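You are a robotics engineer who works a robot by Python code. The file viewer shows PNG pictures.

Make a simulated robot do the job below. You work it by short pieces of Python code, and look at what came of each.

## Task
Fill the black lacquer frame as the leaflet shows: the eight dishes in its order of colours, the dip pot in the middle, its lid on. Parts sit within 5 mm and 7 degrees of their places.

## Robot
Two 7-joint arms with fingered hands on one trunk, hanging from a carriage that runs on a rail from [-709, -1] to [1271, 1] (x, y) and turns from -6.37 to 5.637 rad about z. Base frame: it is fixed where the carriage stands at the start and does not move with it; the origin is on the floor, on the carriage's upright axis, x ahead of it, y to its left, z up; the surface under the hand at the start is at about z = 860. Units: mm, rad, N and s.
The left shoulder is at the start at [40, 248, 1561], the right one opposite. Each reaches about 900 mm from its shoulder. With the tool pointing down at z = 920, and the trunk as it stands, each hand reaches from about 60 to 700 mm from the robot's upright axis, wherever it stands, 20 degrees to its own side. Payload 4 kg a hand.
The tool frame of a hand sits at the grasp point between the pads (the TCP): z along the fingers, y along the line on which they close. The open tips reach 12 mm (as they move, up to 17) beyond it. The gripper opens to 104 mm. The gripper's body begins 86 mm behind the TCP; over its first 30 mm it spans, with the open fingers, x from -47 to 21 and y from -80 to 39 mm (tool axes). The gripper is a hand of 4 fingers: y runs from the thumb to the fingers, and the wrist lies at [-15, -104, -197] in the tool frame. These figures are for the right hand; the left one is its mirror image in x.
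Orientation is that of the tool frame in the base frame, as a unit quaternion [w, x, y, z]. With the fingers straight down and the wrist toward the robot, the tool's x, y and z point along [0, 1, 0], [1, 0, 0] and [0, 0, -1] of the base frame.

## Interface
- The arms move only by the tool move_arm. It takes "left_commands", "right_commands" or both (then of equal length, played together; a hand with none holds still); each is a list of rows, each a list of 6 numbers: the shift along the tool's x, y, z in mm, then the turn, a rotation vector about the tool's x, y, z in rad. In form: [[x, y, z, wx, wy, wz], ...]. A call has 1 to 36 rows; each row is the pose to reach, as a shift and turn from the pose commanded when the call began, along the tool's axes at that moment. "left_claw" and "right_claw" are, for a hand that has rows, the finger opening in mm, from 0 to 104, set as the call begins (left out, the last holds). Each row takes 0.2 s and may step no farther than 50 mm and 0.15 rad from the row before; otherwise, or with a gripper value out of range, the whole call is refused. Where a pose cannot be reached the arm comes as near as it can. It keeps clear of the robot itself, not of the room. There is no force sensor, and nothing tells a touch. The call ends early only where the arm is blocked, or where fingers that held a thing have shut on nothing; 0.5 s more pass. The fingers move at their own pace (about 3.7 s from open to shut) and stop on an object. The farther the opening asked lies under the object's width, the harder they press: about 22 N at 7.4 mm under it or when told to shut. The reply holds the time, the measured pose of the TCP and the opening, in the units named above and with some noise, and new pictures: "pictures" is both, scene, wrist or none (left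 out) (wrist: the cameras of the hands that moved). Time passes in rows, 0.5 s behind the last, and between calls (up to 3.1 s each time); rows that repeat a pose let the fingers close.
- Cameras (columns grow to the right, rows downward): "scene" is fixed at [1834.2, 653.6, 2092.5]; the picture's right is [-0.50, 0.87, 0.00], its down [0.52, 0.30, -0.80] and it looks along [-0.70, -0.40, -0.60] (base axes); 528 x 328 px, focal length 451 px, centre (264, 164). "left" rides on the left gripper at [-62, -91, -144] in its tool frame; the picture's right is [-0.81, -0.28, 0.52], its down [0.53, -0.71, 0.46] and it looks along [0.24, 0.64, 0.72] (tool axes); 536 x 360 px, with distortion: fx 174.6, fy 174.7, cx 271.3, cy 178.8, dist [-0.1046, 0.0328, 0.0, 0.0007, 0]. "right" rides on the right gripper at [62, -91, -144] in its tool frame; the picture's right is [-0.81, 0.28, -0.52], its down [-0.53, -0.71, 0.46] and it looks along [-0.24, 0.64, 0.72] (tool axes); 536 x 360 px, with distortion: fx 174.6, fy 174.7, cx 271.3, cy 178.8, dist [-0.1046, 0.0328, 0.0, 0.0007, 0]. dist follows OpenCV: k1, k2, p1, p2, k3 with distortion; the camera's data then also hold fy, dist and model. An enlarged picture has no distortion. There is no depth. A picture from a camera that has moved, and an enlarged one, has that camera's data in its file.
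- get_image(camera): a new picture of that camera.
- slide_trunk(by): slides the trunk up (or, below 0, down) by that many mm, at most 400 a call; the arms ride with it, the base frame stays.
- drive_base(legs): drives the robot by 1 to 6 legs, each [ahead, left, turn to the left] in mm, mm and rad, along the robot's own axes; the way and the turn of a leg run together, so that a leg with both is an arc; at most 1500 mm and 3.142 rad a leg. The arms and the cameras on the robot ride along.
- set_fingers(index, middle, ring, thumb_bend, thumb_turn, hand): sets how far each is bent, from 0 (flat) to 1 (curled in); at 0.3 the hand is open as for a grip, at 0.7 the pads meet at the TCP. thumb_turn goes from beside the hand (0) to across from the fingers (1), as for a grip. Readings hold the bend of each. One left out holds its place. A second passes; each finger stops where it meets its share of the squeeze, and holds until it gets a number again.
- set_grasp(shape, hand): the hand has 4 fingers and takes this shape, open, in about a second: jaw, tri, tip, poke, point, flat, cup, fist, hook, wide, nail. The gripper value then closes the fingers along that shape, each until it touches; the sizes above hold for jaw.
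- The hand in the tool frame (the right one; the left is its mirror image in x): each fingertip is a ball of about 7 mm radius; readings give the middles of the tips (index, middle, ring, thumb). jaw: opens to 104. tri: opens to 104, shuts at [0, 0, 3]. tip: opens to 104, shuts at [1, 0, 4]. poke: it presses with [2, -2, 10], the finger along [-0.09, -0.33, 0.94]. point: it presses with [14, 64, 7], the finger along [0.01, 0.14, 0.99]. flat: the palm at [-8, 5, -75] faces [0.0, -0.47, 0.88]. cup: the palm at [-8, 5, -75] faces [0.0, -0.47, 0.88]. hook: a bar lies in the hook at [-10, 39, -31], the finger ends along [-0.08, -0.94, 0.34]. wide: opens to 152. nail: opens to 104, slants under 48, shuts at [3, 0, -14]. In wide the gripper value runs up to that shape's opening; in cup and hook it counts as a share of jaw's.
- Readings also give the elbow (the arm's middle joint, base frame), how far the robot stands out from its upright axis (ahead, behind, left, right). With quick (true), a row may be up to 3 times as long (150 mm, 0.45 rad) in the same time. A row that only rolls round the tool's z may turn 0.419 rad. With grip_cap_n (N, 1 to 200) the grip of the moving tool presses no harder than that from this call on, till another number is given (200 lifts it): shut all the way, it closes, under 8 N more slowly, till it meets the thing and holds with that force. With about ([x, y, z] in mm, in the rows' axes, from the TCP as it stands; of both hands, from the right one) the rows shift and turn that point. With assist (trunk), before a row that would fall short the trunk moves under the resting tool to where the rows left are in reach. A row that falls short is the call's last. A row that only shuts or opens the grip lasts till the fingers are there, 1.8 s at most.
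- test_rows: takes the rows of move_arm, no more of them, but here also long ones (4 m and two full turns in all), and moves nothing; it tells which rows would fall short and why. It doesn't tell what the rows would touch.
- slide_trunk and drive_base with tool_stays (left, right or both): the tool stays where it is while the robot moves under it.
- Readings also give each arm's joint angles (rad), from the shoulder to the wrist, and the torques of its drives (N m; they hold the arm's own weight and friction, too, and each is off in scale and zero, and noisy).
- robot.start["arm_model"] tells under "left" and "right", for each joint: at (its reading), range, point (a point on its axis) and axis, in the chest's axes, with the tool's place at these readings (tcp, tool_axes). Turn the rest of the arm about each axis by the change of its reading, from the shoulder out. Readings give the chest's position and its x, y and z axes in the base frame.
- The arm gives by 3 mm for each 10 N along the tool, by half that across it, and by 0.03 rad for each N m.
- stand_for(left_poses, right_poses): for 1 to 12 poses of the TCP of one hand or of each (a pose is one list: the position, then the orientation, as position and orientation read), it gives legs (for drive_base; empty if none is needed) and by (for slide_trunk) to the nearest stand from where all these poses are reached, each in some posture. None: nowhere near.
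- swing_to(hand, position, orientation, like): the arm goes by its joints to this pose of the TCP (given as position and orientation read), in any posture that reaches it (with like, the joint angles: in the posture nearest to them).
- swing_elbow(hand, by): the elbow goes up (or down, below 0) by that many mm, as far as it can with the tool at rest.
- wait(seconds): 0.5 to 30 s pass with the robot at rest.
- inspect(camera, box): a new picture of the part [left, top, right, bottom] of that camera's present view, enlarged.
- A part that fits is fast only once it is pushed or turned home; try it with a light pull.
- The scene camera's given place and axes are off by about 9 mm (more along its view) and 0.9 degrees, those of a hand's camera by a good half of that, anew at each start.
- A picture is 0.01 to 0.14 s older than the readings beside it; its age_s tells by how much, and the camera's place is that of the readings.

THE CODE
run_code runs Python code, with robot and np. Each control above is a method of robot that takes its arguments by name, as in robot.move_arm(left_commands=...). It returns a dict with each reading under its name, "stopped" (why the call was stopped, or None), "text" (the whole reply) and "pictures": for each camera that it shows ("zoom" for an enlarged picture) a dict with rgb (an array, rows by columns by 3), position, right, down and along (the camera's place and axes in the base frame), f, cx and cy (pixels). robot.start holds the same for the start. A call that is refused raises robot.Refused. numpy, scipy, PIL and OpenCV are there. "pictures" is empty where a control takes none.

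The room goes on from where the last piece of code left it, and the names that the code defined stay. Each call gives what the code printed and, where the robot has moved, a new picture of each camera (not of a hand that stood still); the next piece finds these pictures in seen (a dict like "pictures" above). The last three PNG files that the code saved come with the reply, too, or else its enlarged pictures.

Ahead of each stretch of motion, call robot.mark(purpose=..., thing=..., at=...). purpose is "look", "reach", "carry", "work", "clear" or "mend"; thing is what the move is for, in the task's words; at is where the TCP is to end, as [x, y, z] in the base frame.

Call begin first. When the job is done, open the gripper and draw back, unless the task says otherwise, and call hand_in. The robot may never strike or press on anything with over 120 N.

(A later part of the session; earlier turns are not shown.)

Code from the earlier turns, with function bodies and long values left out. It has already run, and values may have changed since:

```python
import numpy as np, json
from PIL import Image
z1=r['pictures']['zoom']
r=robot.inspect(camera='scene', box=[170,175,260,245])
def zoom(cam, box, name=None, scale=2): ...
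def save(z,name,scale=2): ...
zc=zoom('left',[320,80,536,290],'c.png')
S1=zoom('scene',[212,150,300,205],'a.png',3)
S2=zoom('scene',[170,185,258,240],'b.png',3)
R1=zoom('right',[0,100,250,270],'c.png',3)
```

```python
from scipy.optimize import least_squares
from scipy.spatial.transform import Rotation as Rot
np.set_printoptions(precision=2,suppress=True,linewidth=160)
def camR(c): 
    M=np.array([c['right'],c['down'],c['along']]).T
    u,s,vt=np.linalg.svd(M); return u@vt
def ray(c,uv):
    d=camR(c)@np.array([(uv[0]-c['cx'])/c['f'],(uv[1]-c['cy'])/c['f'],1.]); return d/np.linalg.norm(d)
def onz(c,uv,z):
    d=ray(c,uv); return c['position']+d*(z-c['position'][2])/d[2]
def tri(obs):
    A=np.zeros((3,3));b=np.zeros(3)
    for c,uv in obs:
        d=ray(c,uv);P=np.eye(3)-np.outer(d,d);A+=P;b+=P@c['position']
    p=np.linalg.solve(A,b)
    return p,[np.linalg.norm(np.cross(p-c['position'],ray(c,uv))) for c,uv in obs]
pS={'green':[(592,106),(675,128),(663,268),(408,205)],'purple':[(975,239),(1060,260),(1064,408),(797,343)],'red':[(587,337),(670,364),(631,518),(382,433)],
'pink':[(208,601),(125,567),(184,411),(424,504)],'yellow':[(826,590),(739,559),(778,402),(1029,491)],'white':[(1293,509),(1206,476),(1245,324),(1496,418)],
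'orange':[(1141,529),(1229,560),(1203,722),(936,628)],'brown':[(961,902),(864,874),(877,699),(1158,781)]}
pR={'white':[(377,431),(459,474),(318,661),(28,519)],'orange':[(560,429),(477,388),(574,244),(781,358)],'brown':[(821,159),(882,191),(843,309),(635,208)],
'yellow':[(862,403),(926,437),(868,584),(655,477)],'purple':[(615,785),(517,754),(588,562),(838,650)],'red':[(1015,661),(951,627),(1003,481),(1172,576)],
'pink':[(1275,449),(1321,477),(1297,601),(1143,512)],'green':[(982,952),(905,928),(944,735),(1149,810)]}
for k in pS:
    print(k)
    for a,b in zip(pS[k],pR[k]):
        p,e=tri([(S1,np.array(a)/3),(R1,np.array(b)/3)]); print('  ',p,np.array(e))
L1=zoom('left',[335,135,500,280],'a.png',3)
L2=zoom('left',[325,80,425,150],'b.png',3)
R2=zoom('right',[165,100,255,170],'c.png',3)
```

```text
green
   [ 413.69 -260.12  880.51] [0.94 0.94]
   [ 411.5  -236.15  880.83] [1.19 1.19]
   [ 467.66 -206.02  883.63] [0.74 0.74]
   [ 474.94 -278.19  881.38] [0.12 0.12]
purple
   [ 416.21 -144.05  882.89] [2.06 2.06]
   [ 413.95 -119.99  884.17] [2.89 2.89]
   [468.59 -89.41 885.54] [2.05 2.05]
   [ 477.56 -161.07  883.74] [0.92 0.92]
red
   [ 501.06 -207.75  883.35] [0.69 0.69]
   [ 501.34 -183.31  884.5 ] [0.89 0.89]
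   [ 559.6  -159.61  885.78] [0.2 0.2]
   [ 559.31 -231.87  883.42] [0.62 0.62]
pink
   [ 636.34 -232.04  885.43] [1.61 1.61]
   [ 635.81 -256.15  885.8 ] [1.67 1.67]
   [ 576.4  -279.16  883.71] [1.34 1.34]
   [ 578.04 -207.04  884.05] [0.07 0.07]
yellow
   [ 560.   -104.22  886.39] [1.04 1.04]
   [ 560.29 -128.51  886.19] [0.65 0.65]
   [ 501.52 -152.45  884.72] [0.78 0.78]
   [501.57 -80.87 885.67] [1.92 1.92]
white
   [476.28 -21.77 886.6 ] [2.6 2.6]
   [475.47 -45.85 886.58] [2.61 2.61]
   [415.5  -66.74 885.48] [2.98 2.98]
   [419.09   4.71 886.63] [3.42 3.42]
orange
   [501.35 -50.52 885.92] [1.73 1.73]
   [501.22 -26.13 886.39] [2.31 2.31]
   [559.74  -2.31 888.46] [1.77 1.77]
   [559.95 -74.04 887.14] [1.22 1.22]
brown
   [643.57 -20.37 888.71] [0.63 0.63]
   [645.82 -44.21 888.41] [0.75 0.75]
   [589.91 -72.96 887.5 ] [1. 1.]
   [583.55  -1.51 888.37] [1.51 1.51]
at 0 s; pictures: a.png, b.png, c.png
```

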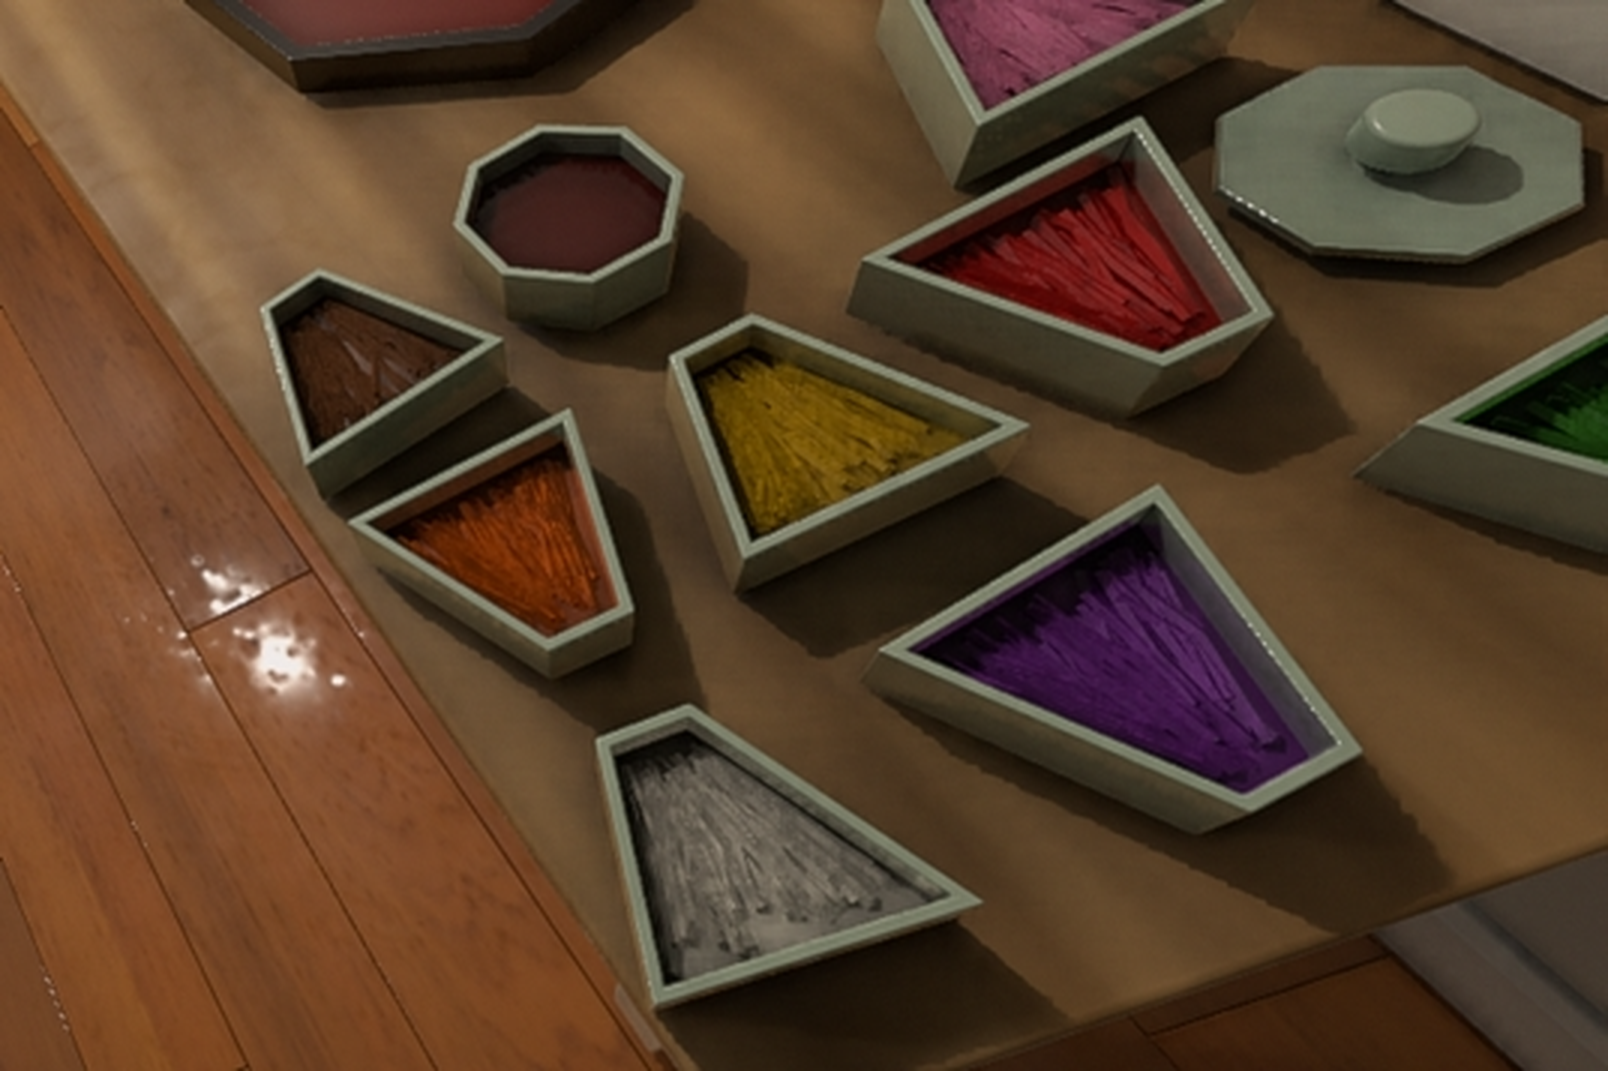

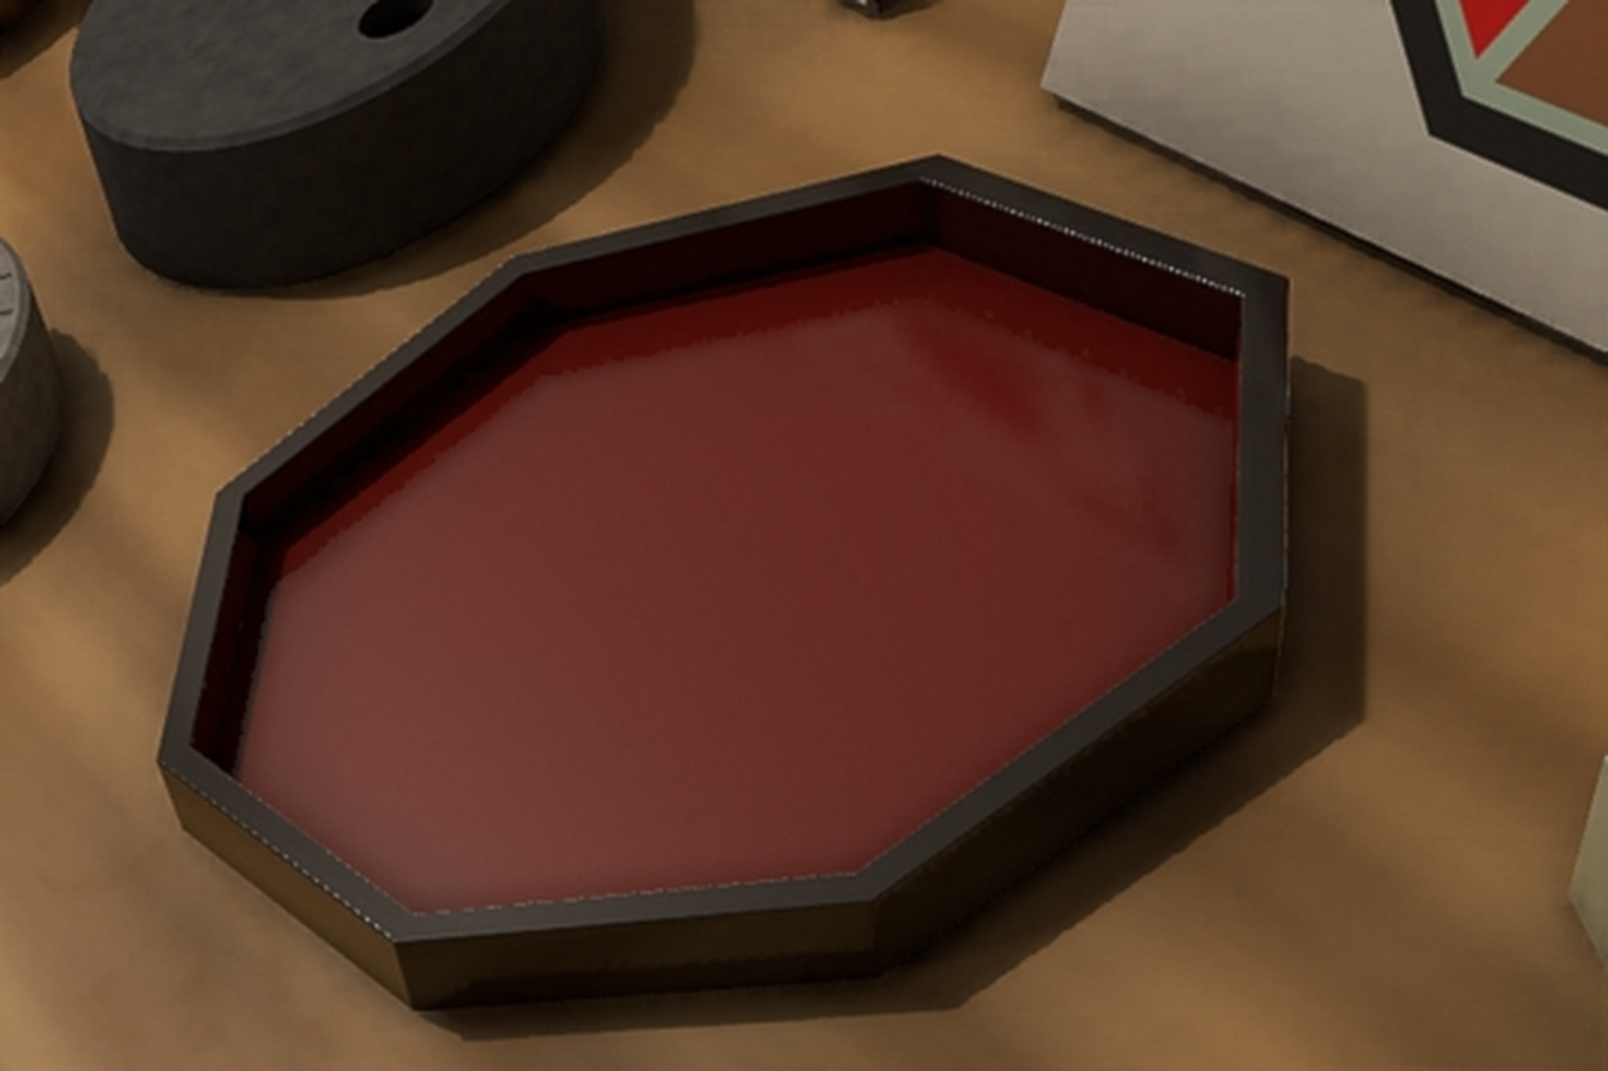

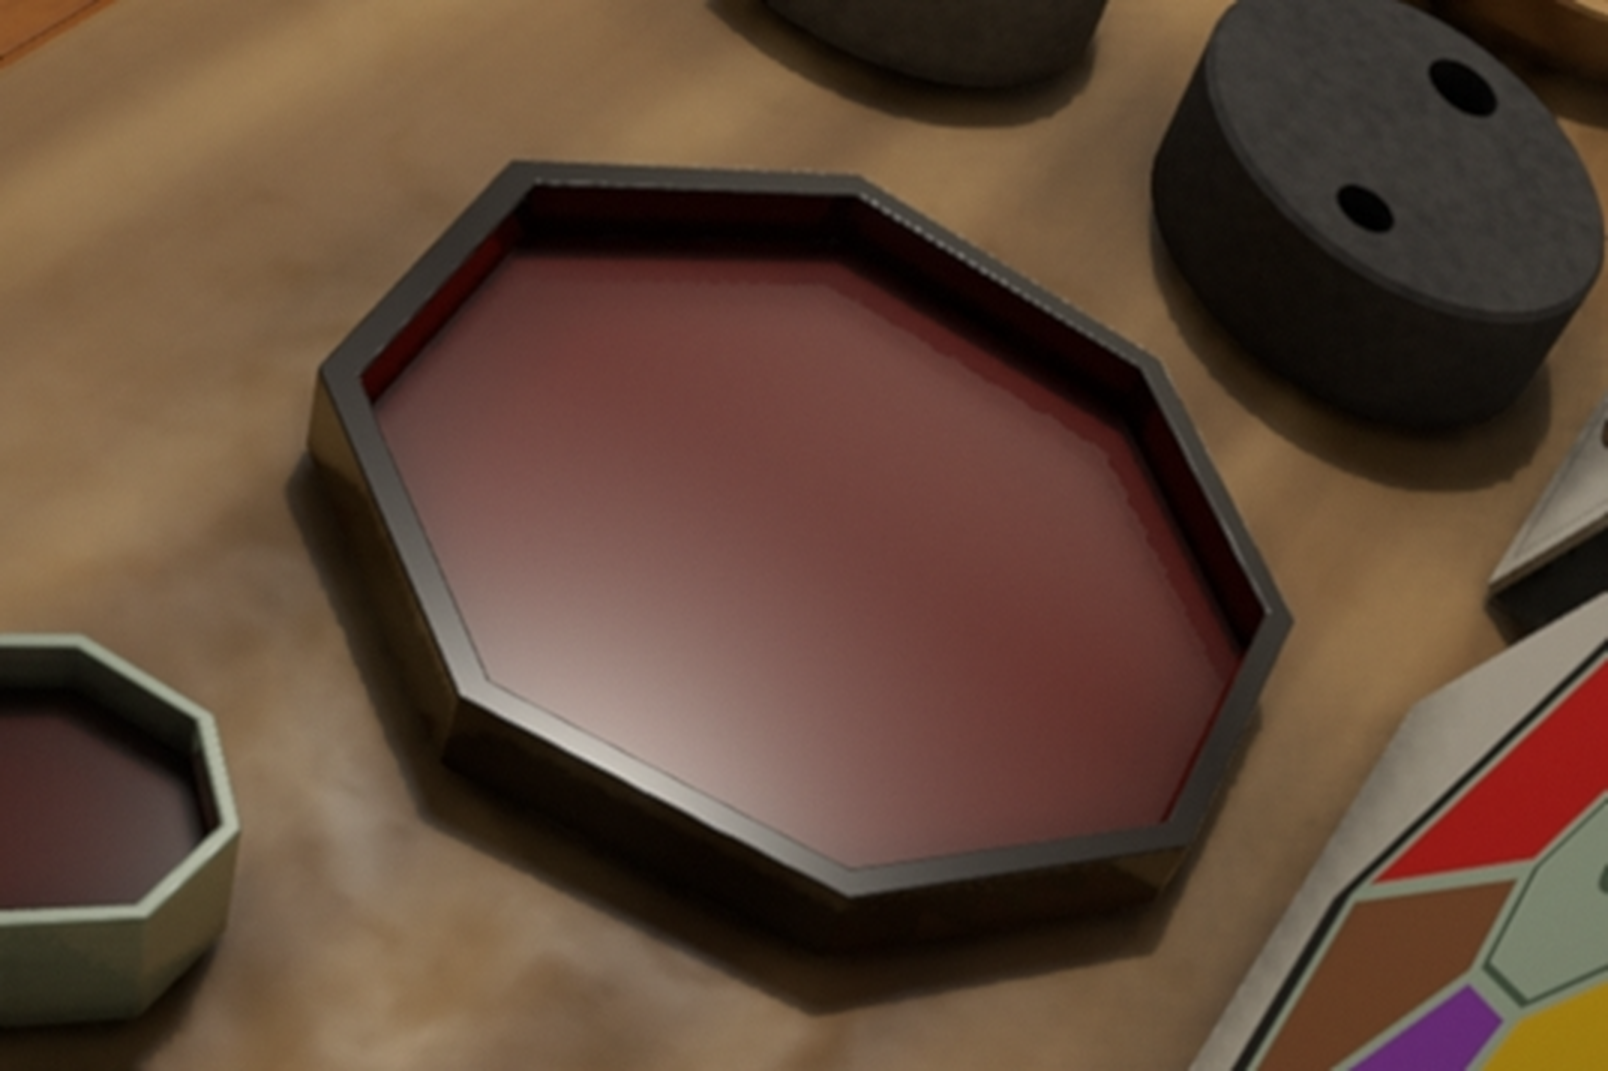

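```python
COL=['yellow','green','orange','pink','white','red','brown','purple']
for z,n in ((S1,'scene'),(S2,'scene'),(R1,'right'),(R2,'right'),(L1,'left'),(L2,'left'),(zc,'left')): z['cam']=n
P={'scene':np.zeros(6),'left':np.zeros(6),'right':np.zeros(6),'zt':np.array([855.]),'dish':np.array([24.,72,58.3,32.]),
   'potd':np.array([30.,32]),'framed':np.array([100.,94,22,5]),'lidd':np.array([30.,8.,25.]),}
for k in pS:
    pts=np.array([tri([(S1,np.array(a)/3),(R1,np.array(b)/3)])[0] for a,b in zip(pS[k],pR[k])])
    n=pts[:2].mean(0);w=pts[2:].mean(0);P[k]=np.array([*(n+w)[:2]/2,np.arctan2(*(w-n)[1::-1])])
p=onz(S1,np.array((651,717))/3,887);P['pot']=np.array([p[0],p[1],0.])
p=onz(S2,np.array((763,457))/3,878);P['frame']=np.array([p[0],p[1],0.])
p=onz(S1,np.array((320,395))/3,860);P['lid']=np.array([p[0],p[1],0.])
def rot2(t): return np.array([[np.cos(t),-np.sin(t)],[np.sin(t),np.cos(t)]])
def octa(pose,ap,z):
    a=pose[2]+np.pi/8+np.arange(8)*np.pi/4;r=ap/np.cos(np.pi/8)
    return np.c_[pose[0]+r*np.cos(a),pose[1]+r*np.sin(a),np.full(8,z)]
def dishpts(pose,d,z):
    wi,wo,L=d[:3]
    q=np.array([[-L/2,wi/2],[-L/2,-wi/2],[L/2,-wo/2],[L/2,wo/2]])@rot2(pose[2]).T+pose[:2]
    return np.c_[q,np.full(4,z)]
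def feat(P,o,t):
    zt=P['zt'][0]
    if o in COL: return dishpts(P[o],P['dish'],zt+(P['dish'][3] if t=='top' else 0))
    if o=='pot': return octa(P[o],P['potd'][0],zt+(P['potd'][1] if t=='top' else 0))
    if o=='frame':
        f=P['framed']
        return {'top':lambda:octa(P[o],f[0],zt+f[2]),'bot':lambda:octa(P[o],f[0],zt),'itop':lambda:octa(P[o],f[1],zt+f[2]),'ibot':lambda:octa(P[o],f[1],zt+f[3])}[t]()
    if o=='lid':
        if t=='top': return octa(P[o],P['lidd'][0],zt+P['lidd'][1])
        return np.array([[P[o][0],P[o][1],zt+P['lidd'][2]]])
def campose(c,P):
    e=P[c['cam']];R=camR(c)
    return c['position']+R@e[:3], R@Rot.from_rotvec(e[3:]/1000).as_matrix()
def proj(c,X,P):
    p,R=campose(c,P);Y=(np.atleast_2d(X)-p)@R
    xy=Y[:,:2]/Y[:,2:]
    if 'dist' in c and c['dist'] is not None:
        k1,k2,p1,p2,k3=c['dist'];x,y=xy.T;r2=x*x+y*y;g=1+k1*r2+k2*r2*r2
        xy=np.c_[x*g+2*p1*x*y+p2*(r2+2*x*x),y*g+p1*(r2+2*y*y)+2*p2*x*y]
    return xy*c['f']+[c['cx'],c['cy']]
OBS=[]
def add(c,s,o,t,pts):
    pts=np.array(pts,float)/s
    q=proj(c,feat(P,o,t),P)
    off=(pts.mean(0)-q.mean(0)) if len(pts)==len(q) else 0
    for uv in pts:
        i=np.argmin(np.linalg.norm(q+off-uv,axis=1));OBS.append((c,o,t,i,uv))
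for k in pS: add(S1,3,k,'top',pS[k]);add(R1,3,k,'top',pR[k])
pL={'brown':[(319,269),(262,309),(306,466),(504,340)],'orange':[(349,522),(570,408),(635,609),(549,650)],'yellow':[(752,313),(669,357),(746,559),(1030,426)],
'red':[(863,259),(1140,116),(1273,316),(1163,366)],'purple':[(879,651),(1159,485),(1363,751),(1252,811)],'white':[(596,739),(690,704),(984,902),(654,1008)]}
for k in pL: add(L1,3,k,'top',pL[k])
add(S1,3,'pot','top',[(670,632),(757,657),(787,725),(733,788),(634,803),(541,773),(516,707),(571,648)])
add(R1,3,'pot','top',[(961,267),(1029,267),(1082,298),(1092,343),(1057,383),(985,384),(927,347),(919,300)])
add(L1,3,'pot','top',[(537,125),(625,127),(684,175),(672,237),(593,281),(502,275),(454,224),(468,165)])
add(S2,3,'frame','top',[(808,153),(1117,241),(1232,460),(1073,690),(713,790),(387,685),(295,455),(476,238)])
add(L2,3,'frame','top',[(938,153),(1288,278),(1282,604),(873,900),(395,941),(158,762),(217,492),(513,258)])
add(R2,3,'frame','top',[(513,160),(861,176),(1157,357),(1294,620),(1188,846),(848,897),(461,696),(321,371)])
add(S2,3,'frame','itop',[(806,173),(1096,255),(1201,460),(1053,675),(716,767),(411,671),(327,456),(495,253)])
add(L2,3,'frame','itop',[(921,180),(1244,295),(1237,598),(858,873),(413,913),(191,744),(243,496),(522,276)])
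add(R2,3,'frame','itop',[(532,183),(856,196),(1140,367),(1266,611),(1168,821),(851,867),(488,679),(360,376)])
add(R1,3,'lid','top',[(1218,628),(1268,654),(1284,708),(1251,760),(1189,777),(1135,747),(1123,690),(1158,642)])
add(L1,3,'lid','top',[(1321,66),(1467,67),(1581,122),(1583,202),(1467,256),(1310,249),(1215,187),(1219,118)])
add(S1,3,'lid','knob',[(318,343)]);add(R1,3,'lid','knob',[(1212,686)]);add(L1,3,'lid','knob',[(1423,117)])
def pack(P,keys): return np.concatenate([P[k] for k in keys])
def unpack(x,P,keys):
    Q=dict(P);i=0
    for k in keys: Q[k]=x[i:i+len(P[k])];i+=len(P[k])
    return Q
def solve(P,keys):
    def res(x):
        Q=unpack(x,P,keys)
        r=[(proj(c,feat(Q,o,t)[i],Q)[0]-uv)/0.5 for c,o,t,i,uv in OBS]
        r+=[Q['scene']/np.array([5,5,9,9,9,9]),Q['left']/np.array([3,3,3,5,5,5]),Q['right']/np.array([3,3,3,5,5,5])]
        return np.concatenate(r)
    s=least_squares(res,pack(P,keys),loss='soft_l1')
    sd=np.sqrt(np.diag(np.linalg.pinv(s.jac.T@s.jac)))
    return unpack(s.x,P,keys),unpack(sd,P,keys),s
P,SD,s=solve(P,list(P))
add(S1,3,'pink','bot',[(133,675),(215,708),(430,608)]);add(S1,3,'white','bot',[(1293,616),(1492,524)]);add(S1,3,'red','bot',[(636,626)]);add(S1,3,'purple','bot',[(1065,515)]);add(S1,3,'yellow','bot',[(828,697)]);add(S1,3,'orange','bot',[(1202,831)])
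add(S1,3,'pot','bot',[(638,913),(735,896),(545,880)]);add(S2,3,'frame','bot',[(394,763),(720,868),(1077,767)]);add(S2,3,'frame','ibot',[(808,225),(500,303),(1096,306)])
add(L2,3,'frame','bot',[(415,1009),(183,828)]);add(L1,3,'red','bot',[(846,313),(1130,417)]);add(L1,3,'purple','bot',[(862,683),(1200,833)])
add(S1,3,'lid','top',[(199,395),(248,340),(421,353)])
P,SD,s=solve(P,list(P))
for k in P: print(k,P[k],SD[k], np.degrees(P[k][2]) if len(P[k])==3 else '')
print(np.sqrt(np.mean(s.fun[:-18]**2))*.5, np.abs(s.fun).max())
```

```text
code5:75: RuntimeWarning: invalid value encountered in sqrt
  sd=np.sqrt(np.diag(np.linalg.pinv(s.jac.T@s.jac)))
scene [-5.61 -1.09 -1.85  6.25  4.23  4.78] [6.   3.04 8.49 0.98 2.92 2.32] 
left [-0.07  0.3  -1.57 -1.34 -9.99 -7.23] [2.2  2.34 2.3  2.07 2.19 2.87] 
right [-1.94 -0.45  1.01 -3.82 -2.66 -3.53] [2.56 2.35 2.27 2.25 2.07 2.9 ] 
zt [863.31] [3.12] 
dish [23.86 71.1  57.43 32.61] [0.18 0.37 0.3  0.24] 
potd [29.18 33.06] [0.18 0.29] 
framed [96.13 89.75 22.88  7.4 ] [0.47 0.44 0.23 0.35] 
lidd [28.81  8.25 26.05] [0.18 0.36 0.43] 1492.769903783039
green [ 436.96 -245.01    0.1 ] [2.3  2.48 0.01] 5.657096395593654
purple [ 438.47 -130.75    0.12] [2.23 2.32 0.  ] 6.969228857470303
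red [ 522.96 -197.09    0.  ] [2.27 2.39 0.  ] 0.007084754646500195
pink [ 598.02 -244.62    3.12] [2.39 2.5  0.01] 178.55082314881057
yellow [ 523.36 -119.38   -3.14] [2.23 2.31 0.01] -179.9281012334845
white [440.58 -35.72   3.09] [2.23 2.3  0.  ] 177.0244674443519
orange [523.17 -42.01   0.  ] [2.23 2.29 0.01] 0.08825743258746757
brown [606.59 -39.05  -3.06] [2.31 2.33 0.01] -175.20144385565322
pot [ 612.8  -119.41    0.01] [2.32 2.35 0.01] 0.4755396035826983
frame [ 780.78 -183.91    0.11] [2.71 2.59 0.  ] 6.413372053362228
lid [ 521.95 -270.73   -0.  ] [2.34 2.53 0.01] -0.2348989400033256
0.4266452769823665 4.590183588727427
at 0 s; pictures: none, as the robot has not moved
```

```python
H1=zoom('scene',[265,85,365,150],'a.png',3)
H2=zoom('scene',[160,30,290,112],'b.png',3)
F0=robot.get_image(camera='scene')['pictures']['scene'];F0['cam']='scene';save(F0,'c.png',3)
```

```text
at 0 s; pictures: a.png, b.png, c.png
```

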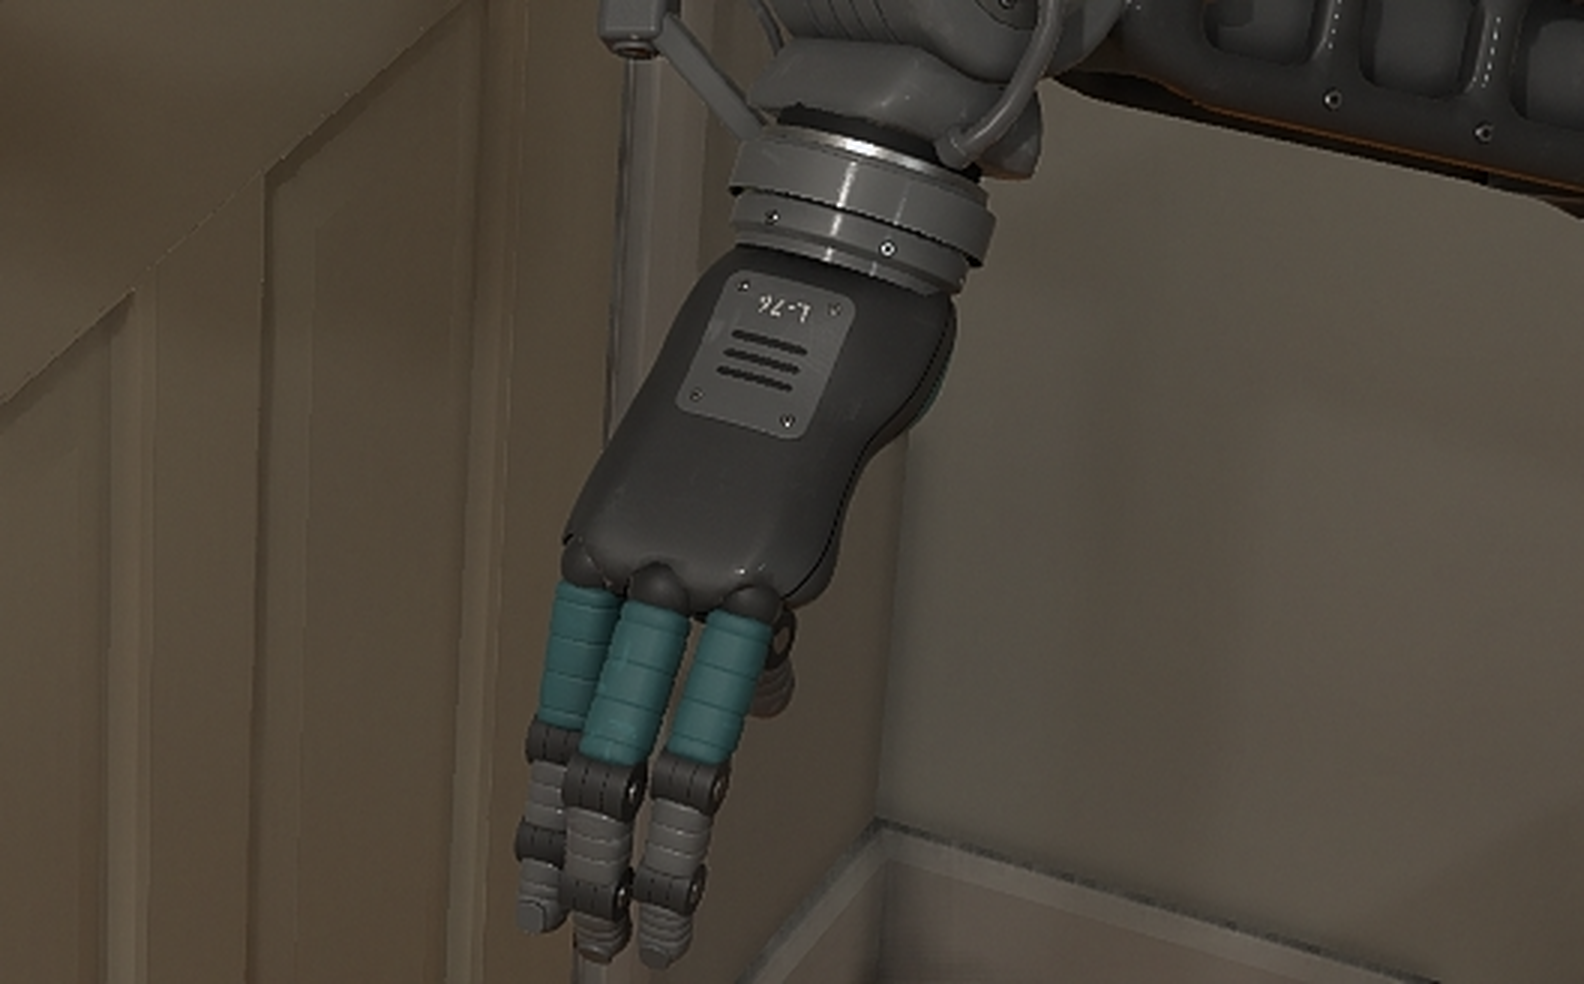

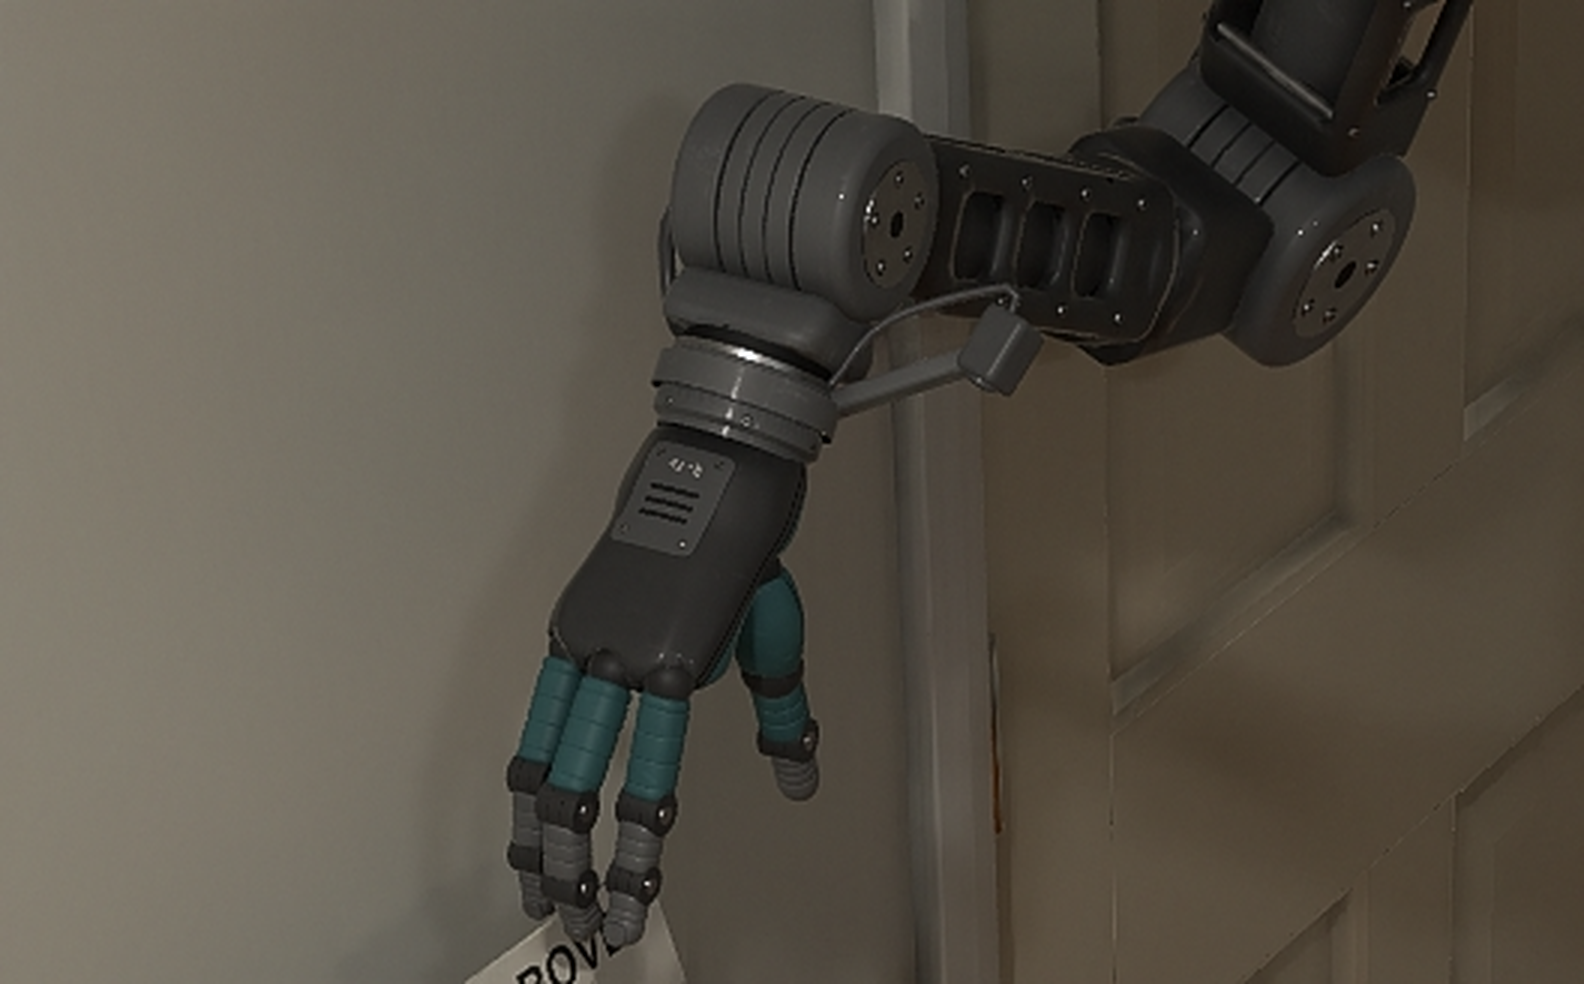

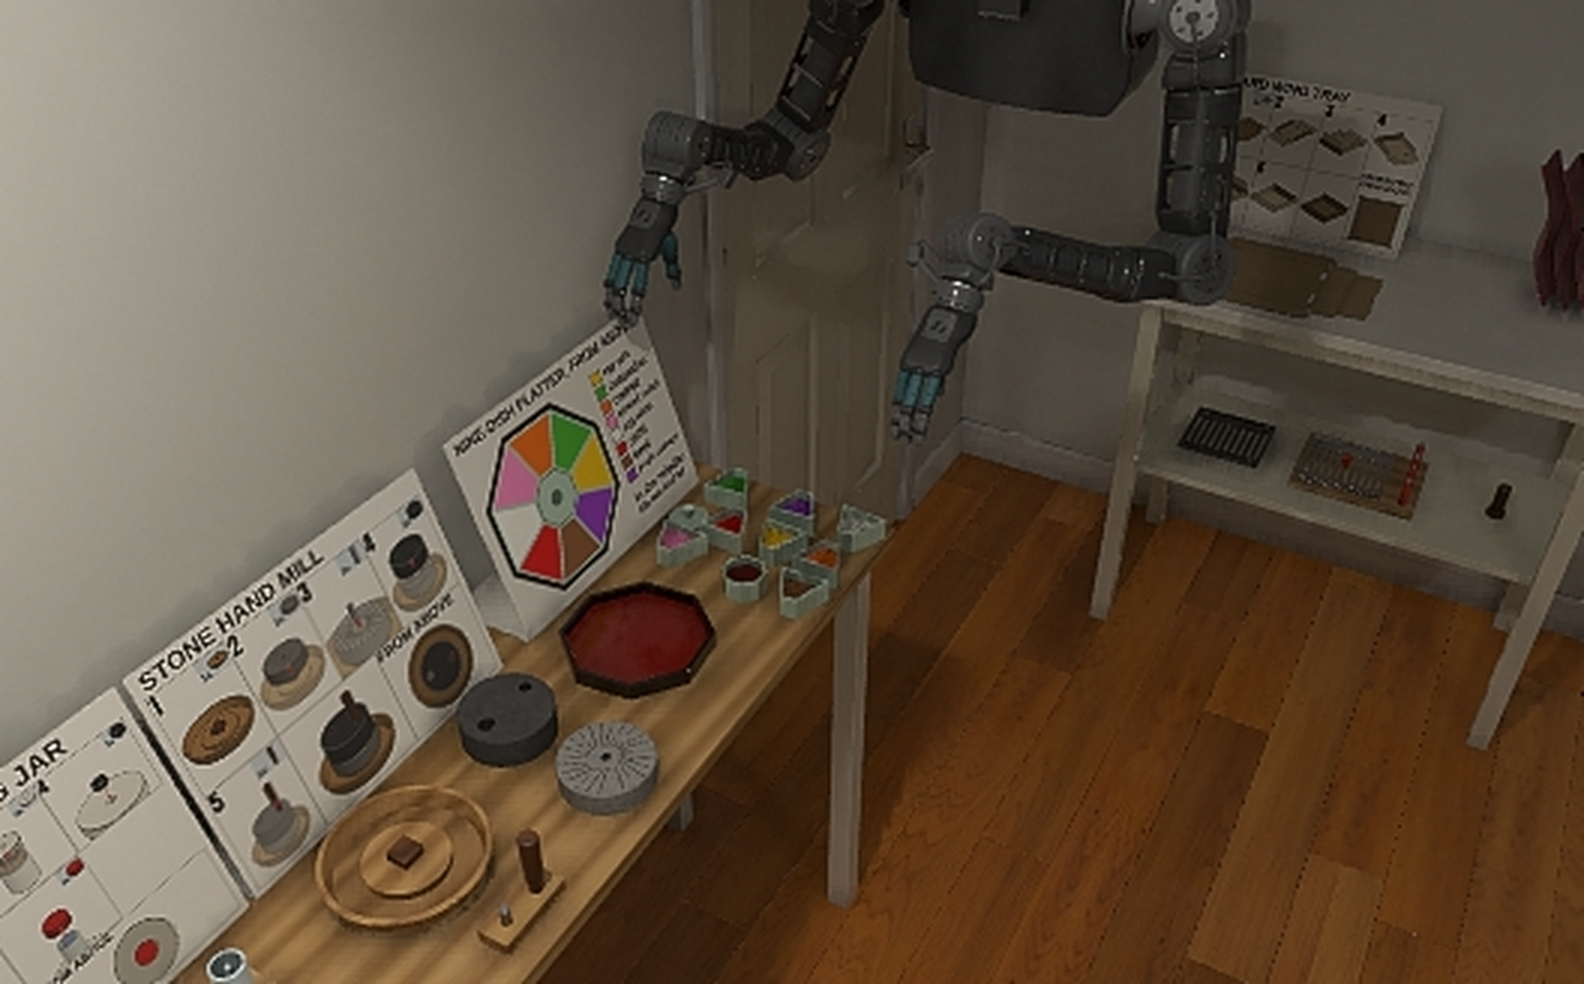

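```python
def ray2(c,uv):
    p,R=campose(c,P);d=R@np.array([(uv[0]-c['cx'])/c['f'],(uv[1]-c['cy'])/c['f'],1.]);return p,d
def hit(c,uv,ax,v):
    p,d=ray2(c,uv);return p+d*(v-p[ax])/d[ax]
zt=P['zt'][0]
a=hit(F0,np.array((698,480))/3,2,zt);b=hit(F0,np.array((528,641))/3,2,zt);print('leaflet base',a,b)
print('top',hit(F0,np.array((640,315))/3,0,a[0]),hit(F0,np.array((444,445))/3,0,b[0]))
c=hit(F0,np.array((503,668))/3,2,zt);print('leaf2',c,hit(F0,np.array((414,469))/3,0,c[0]))
print('wall',hit(F0,np.array((962,455))/3,2,0),hit(F0,np.array((912,508))/3,2,0))
print('stones',hit(F0,np.array((506,706))/3,2,zt+45),hit(F0,np.array((606,757))/3,2,zt+35))
print('trunk bottom',hit(F0,np.array((1010,103))/3,0,100))
AM=robot.start['arm_model']
def fk(h,q,full=False):
    m=AM[h];R=np.eye(3);t=np.zeros(3);pts=[];axs=[]
    for i in range(7):
        p=R@np.array(m['point'][i])+t;a=R@np.array(m['axis'][i]);a/=np.linalg.norm(a)
        pts.append(p);axs.append(a)
        th=q[i]-m['at'][i];K=np.array([[0,-a[2],a[1]],[a[2],0,-a[0]],[-a[1],a[0],0]])
        Ri=np.eye(3)+np.sin(th)*K+(1-np.cos(th))*K@K
        R=Ri@R;t=Ri@(t-p)+p
    T=R@np.array(m['tool_axes']).T;x=R@np.array(m['tcp'])+t
    return (x,T,np.array(pts),np.array(axs)) if full else (x,T)
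def Rdown(yaw):
    y=np.array([np.cos(yaw),np.sin(yaw),0]);z=np.array([0,0,-1.]);return np.c_[np.cross(y,z),y,z]
def quat(R):
    q=Rot.from_matrix(R).as_quat();return [float(q[3]),*map(float,q[:3])]
def qR(q): return Rot.from_quat([q[1],q[2],q[3],q[0]]).as_matrix()
for h in ('left','right'):
    x,T,pts,axs=fk(h,np.zeros(7),True);print(h,x,T,pts,axs,sep='\n')
```

```text
leaflet base [ 426.5  -316.52  863.31] [ 847.61 -316.27  863.31]
top [ 426.5  -403.66 1130.37] [ 847.61 -404.67 1150.89]
leaf2 [ 904.67 -312.24  863.31] [ 904.67 -401.89 1150.81]
wall [-1011.5   -431.59     0.  ] [-728.86 -447.46    0.  ]
stones [ 989.17 -231.35  908.31] [989.93 -82.59 898.31]
trunk bottom [ 100.     14.32 1418.31]
left
[   4.7   233.34 -896.28]
[[-0.   0.8 -0.6]
 [ 1.   0.  -0. ]
 [ 0.  -0.6 -0.8]]
[[  40.    176.5     0.  ]
 [  40.    248.3     0.  ]
 [  39.99  248.32  -97.33]
 [  70.81  248.28 -324.46]
 [  40.01  248.3  -436.92]
 [  40.01  248.35 -675.96]
 [  40.02  248.35 -730.94]]
[[ 0. -1.  0.]
 [ 1.  0. -0.]
 [ 0. -0.  1.]
 [ 0. -1. -0.]
 [ 0. -0.  1.]
 [ 0. -1. -0.]
 [ 0. -0.  1.]]
right
[   4.64 -233.38 -896.41]
[[-0.   0.8 -0.6]
 [ 1.  -0.  -0. ]
 [-0.  -0.6 -0.8]]
[[  40.   -176.5     0.  ]
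 [  40.   -248.3     0.  ]
 [  40.   -248.26  -97.3 ]
 [  70.72 -248.28 -324.51]
 [  39.97 -248.32 -437.  ]
 [  39.91 -248.33 -676.08]
 [  39.93 -248.34 -731.06]]
[[ 0. -1.  0.]
 [-1.  0.  0.]
 [-0.  0. -1.]
 [ 0. -1.  0.]
 [-0. -0. -1.]
 [ 0. -1.  0.]
 [-0. -0. -1.]]
at 0 s; pictures: none, as the robot has not moved
```

```python
def ik_path(h,q0,poses,stand,qrest=None,gain=0.03):
    # poses in base frame; damped least squares with a mild pull to rest
    cx,hd,dz=stand;Rc=Rot.from_euler('z',hd).as_matrix();pc=np.array([cx,0,1561+dz])
    rg=np.array(AM[h]['range']);q=np.array(q0,float);out=[]
    for p,R in poses:
        pl=Rc.T@(p-pc);Rl=Rc.T@R
        for it in range(25):
            x,T,pts,axs=fk(h,q,True)
            e=np.r_[(pl-x)/300,Rot.from_matrix(Rl@T.T).as_rotvec()]
            if it>0 and np.linalg.norm(e)<1e-3: break
            J=np.r_[np.cross(axs,x-pts).T/300,axs.T]
            Ji=J.T@np.linalg.inv(J@J.T+1e-4*np.eye(6))
            dq=Ji@e
            if it==0 and qrest is not None:
                g=gain*(qrest-q)*np.array([1,1,1,0,.2,.2,.2])
                m=0.3;g+=0.5*(np.clip(rg[:,0]+m-q,0,None)-np.clip(q-rg[:,1]+m,0,None))
                dq+=(np.eye(7)-Ji@J)@g
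            n=np.abs(dq).max()
            if n>0.3: dq*=0.3/n
            q=np.clip(q+dq,rg[:,0],rg[:,1])
        out.append((q.copy(),np.linalg.norm(e),pts@Rc.T+pc))
    return out
def lin(p0,y0,p1,y1,n=20): return [(np.array(p0)+(np.array(p1)-p0)*t,Rdown(y0+(y1-y0)*t)) for t in np.linspace(0,1,n+1)[1:]]
D=np.radians
SLOT={k:P['frame'][2]+np.pi+i*np.pi/4 for i,k in enumerate(COL)}
def slotxy(k,r=59.5): return P['frame'][:2]+r*np.array([np.cos(SLOT[k]),np.sin(SLOT[k])])
def trial(h,stand,seq,verbose=True):
    cx,hd,dz=stand;Rc=Rot.from_euler('z',hd).as_matrix()
    q=np.array(AM[h]['at']);p=Rc@np.array(AM[h]['tcp'])+[cx,0,1561+dz];y=hd
    rest=np.array([0,0.4,0,1.9,0,-1.3,0]);rg=np.array(AM[h]['range'])
    for k,y0,y1 in seq:
        for pp,yy in ((np.r_[P[k][:2],890],D(y0)),(np.r_[slotxy(k),897],D(y1))):
            o=ik_path(h,q,lin(p,y,pp,yy),stand,rest);Q=np.array([a[0] for a in o]);q=Q[-1];p=pp;y=yy
            print(' ',k.ljust(7),int(np.degrees(yy)),q,'err %.3f'%max(a[1] for a in o),'marg %.2f'%np.minimum(Q-rg[:,0],rg[:,1]-Q).min(),'min|q6| %.2f'%np.abs(Q[:,5]).min(),'elbow',o[-1][2][3].round())
for stand in [(600,D(-90),-50),(500,D(-60),-50),(400,D(-30),-50)]:
    print(stand)
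    trial('right',stand,[('green',6,-129),('orange',0,-84),('red',0,51),('purple',7,141)])
    trial('left',stand,[('yellow',-180,-174),('pink',-181,-39),('white',-183,6),('brown',-175,-264)])
```

```text
(600, np.float64(-1.5707963267948966), -50)
  green   6 [-0.3   0.55 -0.43  1.74  1.04 -1.07 -1.48] err 0.000 marg 0.38 min|q6| 1.00 elbow [ 193.   18. 1232.]
  green   -129 [-0.23 -0.4  -0.92  1.03 -1.1  -1.43  1.89] err 0.043 marg 0.00 min|q6| 0.43 elbow [ 501.    8. 1225.]
  orange  0 [ 0.12  0.87 -1.67  1.96  0.01 -0.44  0.07] err 0.000 marg 0.08 min|q6| 0.44 elbow [ 123.  -66. 1280.]
  orange  -84 [-0.31 -0.34 -0.87  1.2  -1.08 -0.93  1.16] err 0.000 marg 0.06 min|q6| 0.46 elbow [ 481.   32. 1221.]
  red     0 [ 0.24  0.81 -1.4   1.83  0.82 -0.51 -0.62] err 0.000 marg 0.13 min|q6| 0.51 elbow [ 138. -104. 1273.]
  red     51 [ 0.27 -0.2  -1.36  1.05  0.89 -1.12 -1.4 ] err 0.000 marg 0.20 min|q6| 0.55 elbow [ 446. -131. 1212.]
  purple  7 [-0.42  0.85 -0.71  1.91  1.04 -0.71 -1.32] err 0.000 marg 0.28 min|q6| 0.71 elbow [ 122.   33. 1292.]
  purple  141 [ 0.35 -0.4  -1.53  0.76  0.66 -1.78 -2.65] err 0.044 marg 0.00 min|q6| 0.80 elbow [ 507. -139. 1242.]
  yellow  -180 [-0.05  0.4  -1.26  1.72  0.34 -0.73 -0.45] err 0.000 marg 0.46 min|q6| 0.73 elbow [ 946.  -33. 1200.]
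  yellow  -174 [-0.14  0.85 -0.96  1.9   0.86 -0.57 -0.82] err 0.001 marg 0.62 min|q6| 0.57 elbow [1075.  -24. 1278.]
  pink    -181 [-0.06  0.4  -0.87  1.67  0.75 -0.88 -0.97] err 0.000 marg 0.62 min|q6| 0.59 elbow [ 952.  -41. 1202.]
  pink    -39 [-0.8  -0.4  -0.    1.92 -0.99 -0.71  1.18] err 0.003 marg 0.00 min|q6| 0.41 elbow [ 722.  154. 1281.]
  white   -183 [-0.1   0.19 -1.42  1.57  0.1  -0.74 -0.28] err 0.000 marg 0.11 min|q6| 0.56 elbow [ 879.  -12. 1188.]
  white   6 [-0.71 -0.3  -0.11  1.87 -0.99 -1.33  1.91] err 0.000 marg 0.10 min|q6| 0.42 elbow [ 750.  139. 1257.]
  brown   -175 [-0.05  0.68 -1.5   1.89 -0.04 -0.56  0.06] err 0.000 marg 0.20 min|q6| 0.54 elbow [1029.  -28. 1240.]
  brown   -264 [ 0.63  0.77 -1.81  1.82  1.26 -1.14 -1.93] err 0.000 marg 0.60 min|q6| 0.51 elbow [1052. -183. 1301.]
(500, np.float64(-1.0471975511965976), -50)
  green   6 [-0.67  0.59 -0.33  1.92  0.88 -0.63 -1.06] err 0.000 marg 0.32 min|q6| 0.63 elbow [  81. -117. 1278.]
  green   -129 [ 0.15 -0.4  -0.9   0.81 -0.66 -1.67  2.27] err 0.093 marg 0.00 min|q6| 0.42 elbow [ 465. -138. 1228.]
  orange  0 [-0.06  0.65 -1.59  1.87 -0.58 -0.73  0.86] err 0.000 marg 0.04 min|q6| 0.73 elbow [ 149. -230. 1234.]
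  orange  -84 [ 0.01 -0.35 -0.85  1.03 -0.9  -1.24  1.56] err 0.000 marg 0.05 min|q6| 0.75 elbow [ 431. -113. 1214.]
  red     0 [-0.08  0.8  -1.2   1.91 -0.01 -0.5   0.33] err 0.000 marg 0.13 min|q6| 0.50 elbow [ 117. -258. 1264.]
  red     51 [ 0.47 -0.12 -1.35  0.99  1.05 -0.84 -1.07] err 0.000 marg 0.28 min|q6| 0.52 elbow [ 439. -256. 1231.]
  purple  7 [-0.66  0.77 -0.74  1.97  0.25 -0.38 -0.36] err 0.000 marg 0.36 min|q6| 0.38 elbow [  56. -149. 1301.]
  purple  141 [ 0.57 -0.4  -1.43  0.55  1.01 -1.6  -2.46] err 0.040 marg 0.00 min|q6| 0.43 elbow [ 518. -218. 1271.]
  yellow  -180 [ 0.08  0.43 -1.29  1.71  0.79 -0.93 -1.1 ] err 0.000 marg 0.46 min|q6| 0.86 elbow [ 847.  115. 1206.]
  yellow  -174 [ 0.06  0.54 -0.8   1.61  1.11 -1.15 -1.51] err 0.001 marg 0.79 min|q6| 0.94 elbow [ 882.  130. 1223.]
  pink    -181 [ 0.06  0.16 -0.8   1.43  0.82 -1.27 -1.51] err 0.000 marg 0.56 min|q6| 1.16 elbow [ 781.   67. 1189.]
  pink    -39 [-0.48 -0.4   0.04  1.76 -0.61 -0.64  0.41] err 0.001 marg 0.00 min|q6| 0.59 elbow [ 570.  123. 1232.]
  white   -183 [-0.07  0.38 -1.42  1.72  0.52 -0.89 -0.96] err 0.000 marg 0.13 min|q6| 0.57 elbow [ 808.  150. 1199.]
  white   6 [-0.44 -0.39 -0.04  1.7  -1.06 -1.07  1.41] err 0.001 marg 0.00 min|q6| 0.40 elbow [ 577.  114. 1227.]
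  brown   -175 [ 0.46  0.78 -1.83  1.89  0.81 -0.52 -0.77] err 0.000 marg 0.12 min|q6| 0.41 elbow [ 967.  102. 1282.]
  brown   -264 [ 0.62  0.56 -1.58  1.55  1.15 -1.58 -2.45] err 0.000 marg 0.42 min|q6| 0.54 elbow [ 947.   16. 1275.]
(400, np.float64(-0.5235987755982988), -50)
  green   6 [-0.91  0.43 -0.21  1.97  0.45 -0.38 -0.5 ] err 0.000 marg 0.24 min|q6| 0.38 elbow [  58. -238. 1304.]
  green   -129 [ 0.29 -0.4  -0.39  0.79 -0.72 -1.7   2.37] err 0.017 marg 0.00 min|q6| 0.41 elbow [ 476. -172. 1238.]
  orange  0 [-0.22  0.45 -1.31  1.79 -0.7  -0.92  1.12] err 0.000 marg 0.03 min|q6| 0.92 elbow [ 201. -305. 1212.]
  orange  -84 [ 0.18 -0.27 -0.57  1.01 -0.79 -1.38  1.74] err 0.000 marg 0.13 min|q6| 0.94 elbow [ 432. -186. 1213.]
  red     0 [-0.37  0.7  -0.9   1.92 -0.42 -0.64  0.85] err 0.000 marg 0.18 min|q6| 0.64 elbow [ 148. -360. 1258.]
  red     51 [ 0.57  0.13 -1.25  1.05  1.09 -0.67 -0.77] err 0.000 marg 0.53 min|q6| 0.61 elbow [ 463. -339. 1242.]
  purple  7 [-0.89  0.41 -0.52  1.95 -0.35 -0.37  0.21] err 0.000 marg 0.26 min|q6| 0.37 elbow [  63. -223. 1300.]
  purple  141 [ 0.72 -0.13 -1.34  0.62  1.31 -1.48 -2.29] err 0.000 marg 0.27 min|q6| 0.42 elbow [ 533. -279. 1277.]
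  yellow  -180 [ 0.25  0.26 -1.27  1.48  1.   -1.29 -1.62] err 0.000 marg 0.51 min|q6| 0.96 elbow [ 663.  197. 1202.]
  yellow  -174 [ 0.45  0.02 -0.82  0.94  0.97 -1.5  -1.99] err 0.001 marg 0.43 min|q6| 1.31 elbow [ 690.  102. 1228.]
  pink    -181 [ 0.34 -0.22 -0.82  0.87  0.73 -1.48 -1.97] err 0.000 marg 0.18 min|q6| 1.48 elbow [ 619.   53. 1224.]
  pink    -39 [-0.05 -0.38 -0.1   1.32 -0.42 -0.67  0.04] err 0.000 marg 0.03 min|q6| 0.67 elbow [ 510.   82. 1209.]
  white   -183 [-0.06  0.36 -1.2   1.7   0.74 -1.32 -1.63] err 0.000 marg 0.13 min|q6| 0.71 elbow [ 595.  275. 1197.]
  white   6 [-0.04 -0.4  -0.15  1.26 -1.03 -0.96  1.16] err 0.001 marg 0.00 min|q6| 0.63 elbow [ 510.   72. 1213.]
  brown   -175 [ 0.32  0.56 -1.29  1.62  1.19 -1.19 -1.68] err 0.000 marg 0.08 min|q6| 0.63 elbow [ 719.  274. 1239.]
  brown   -264 [ 0.78  0.06 -1.61  0.93  1.   -1.71 -3.  ] err 0.034 marg 0.00 min|q6| 1.25 elbow [ 750.   70. 1278.]
at 0 s; pictures: none, as the robot has not moved
```

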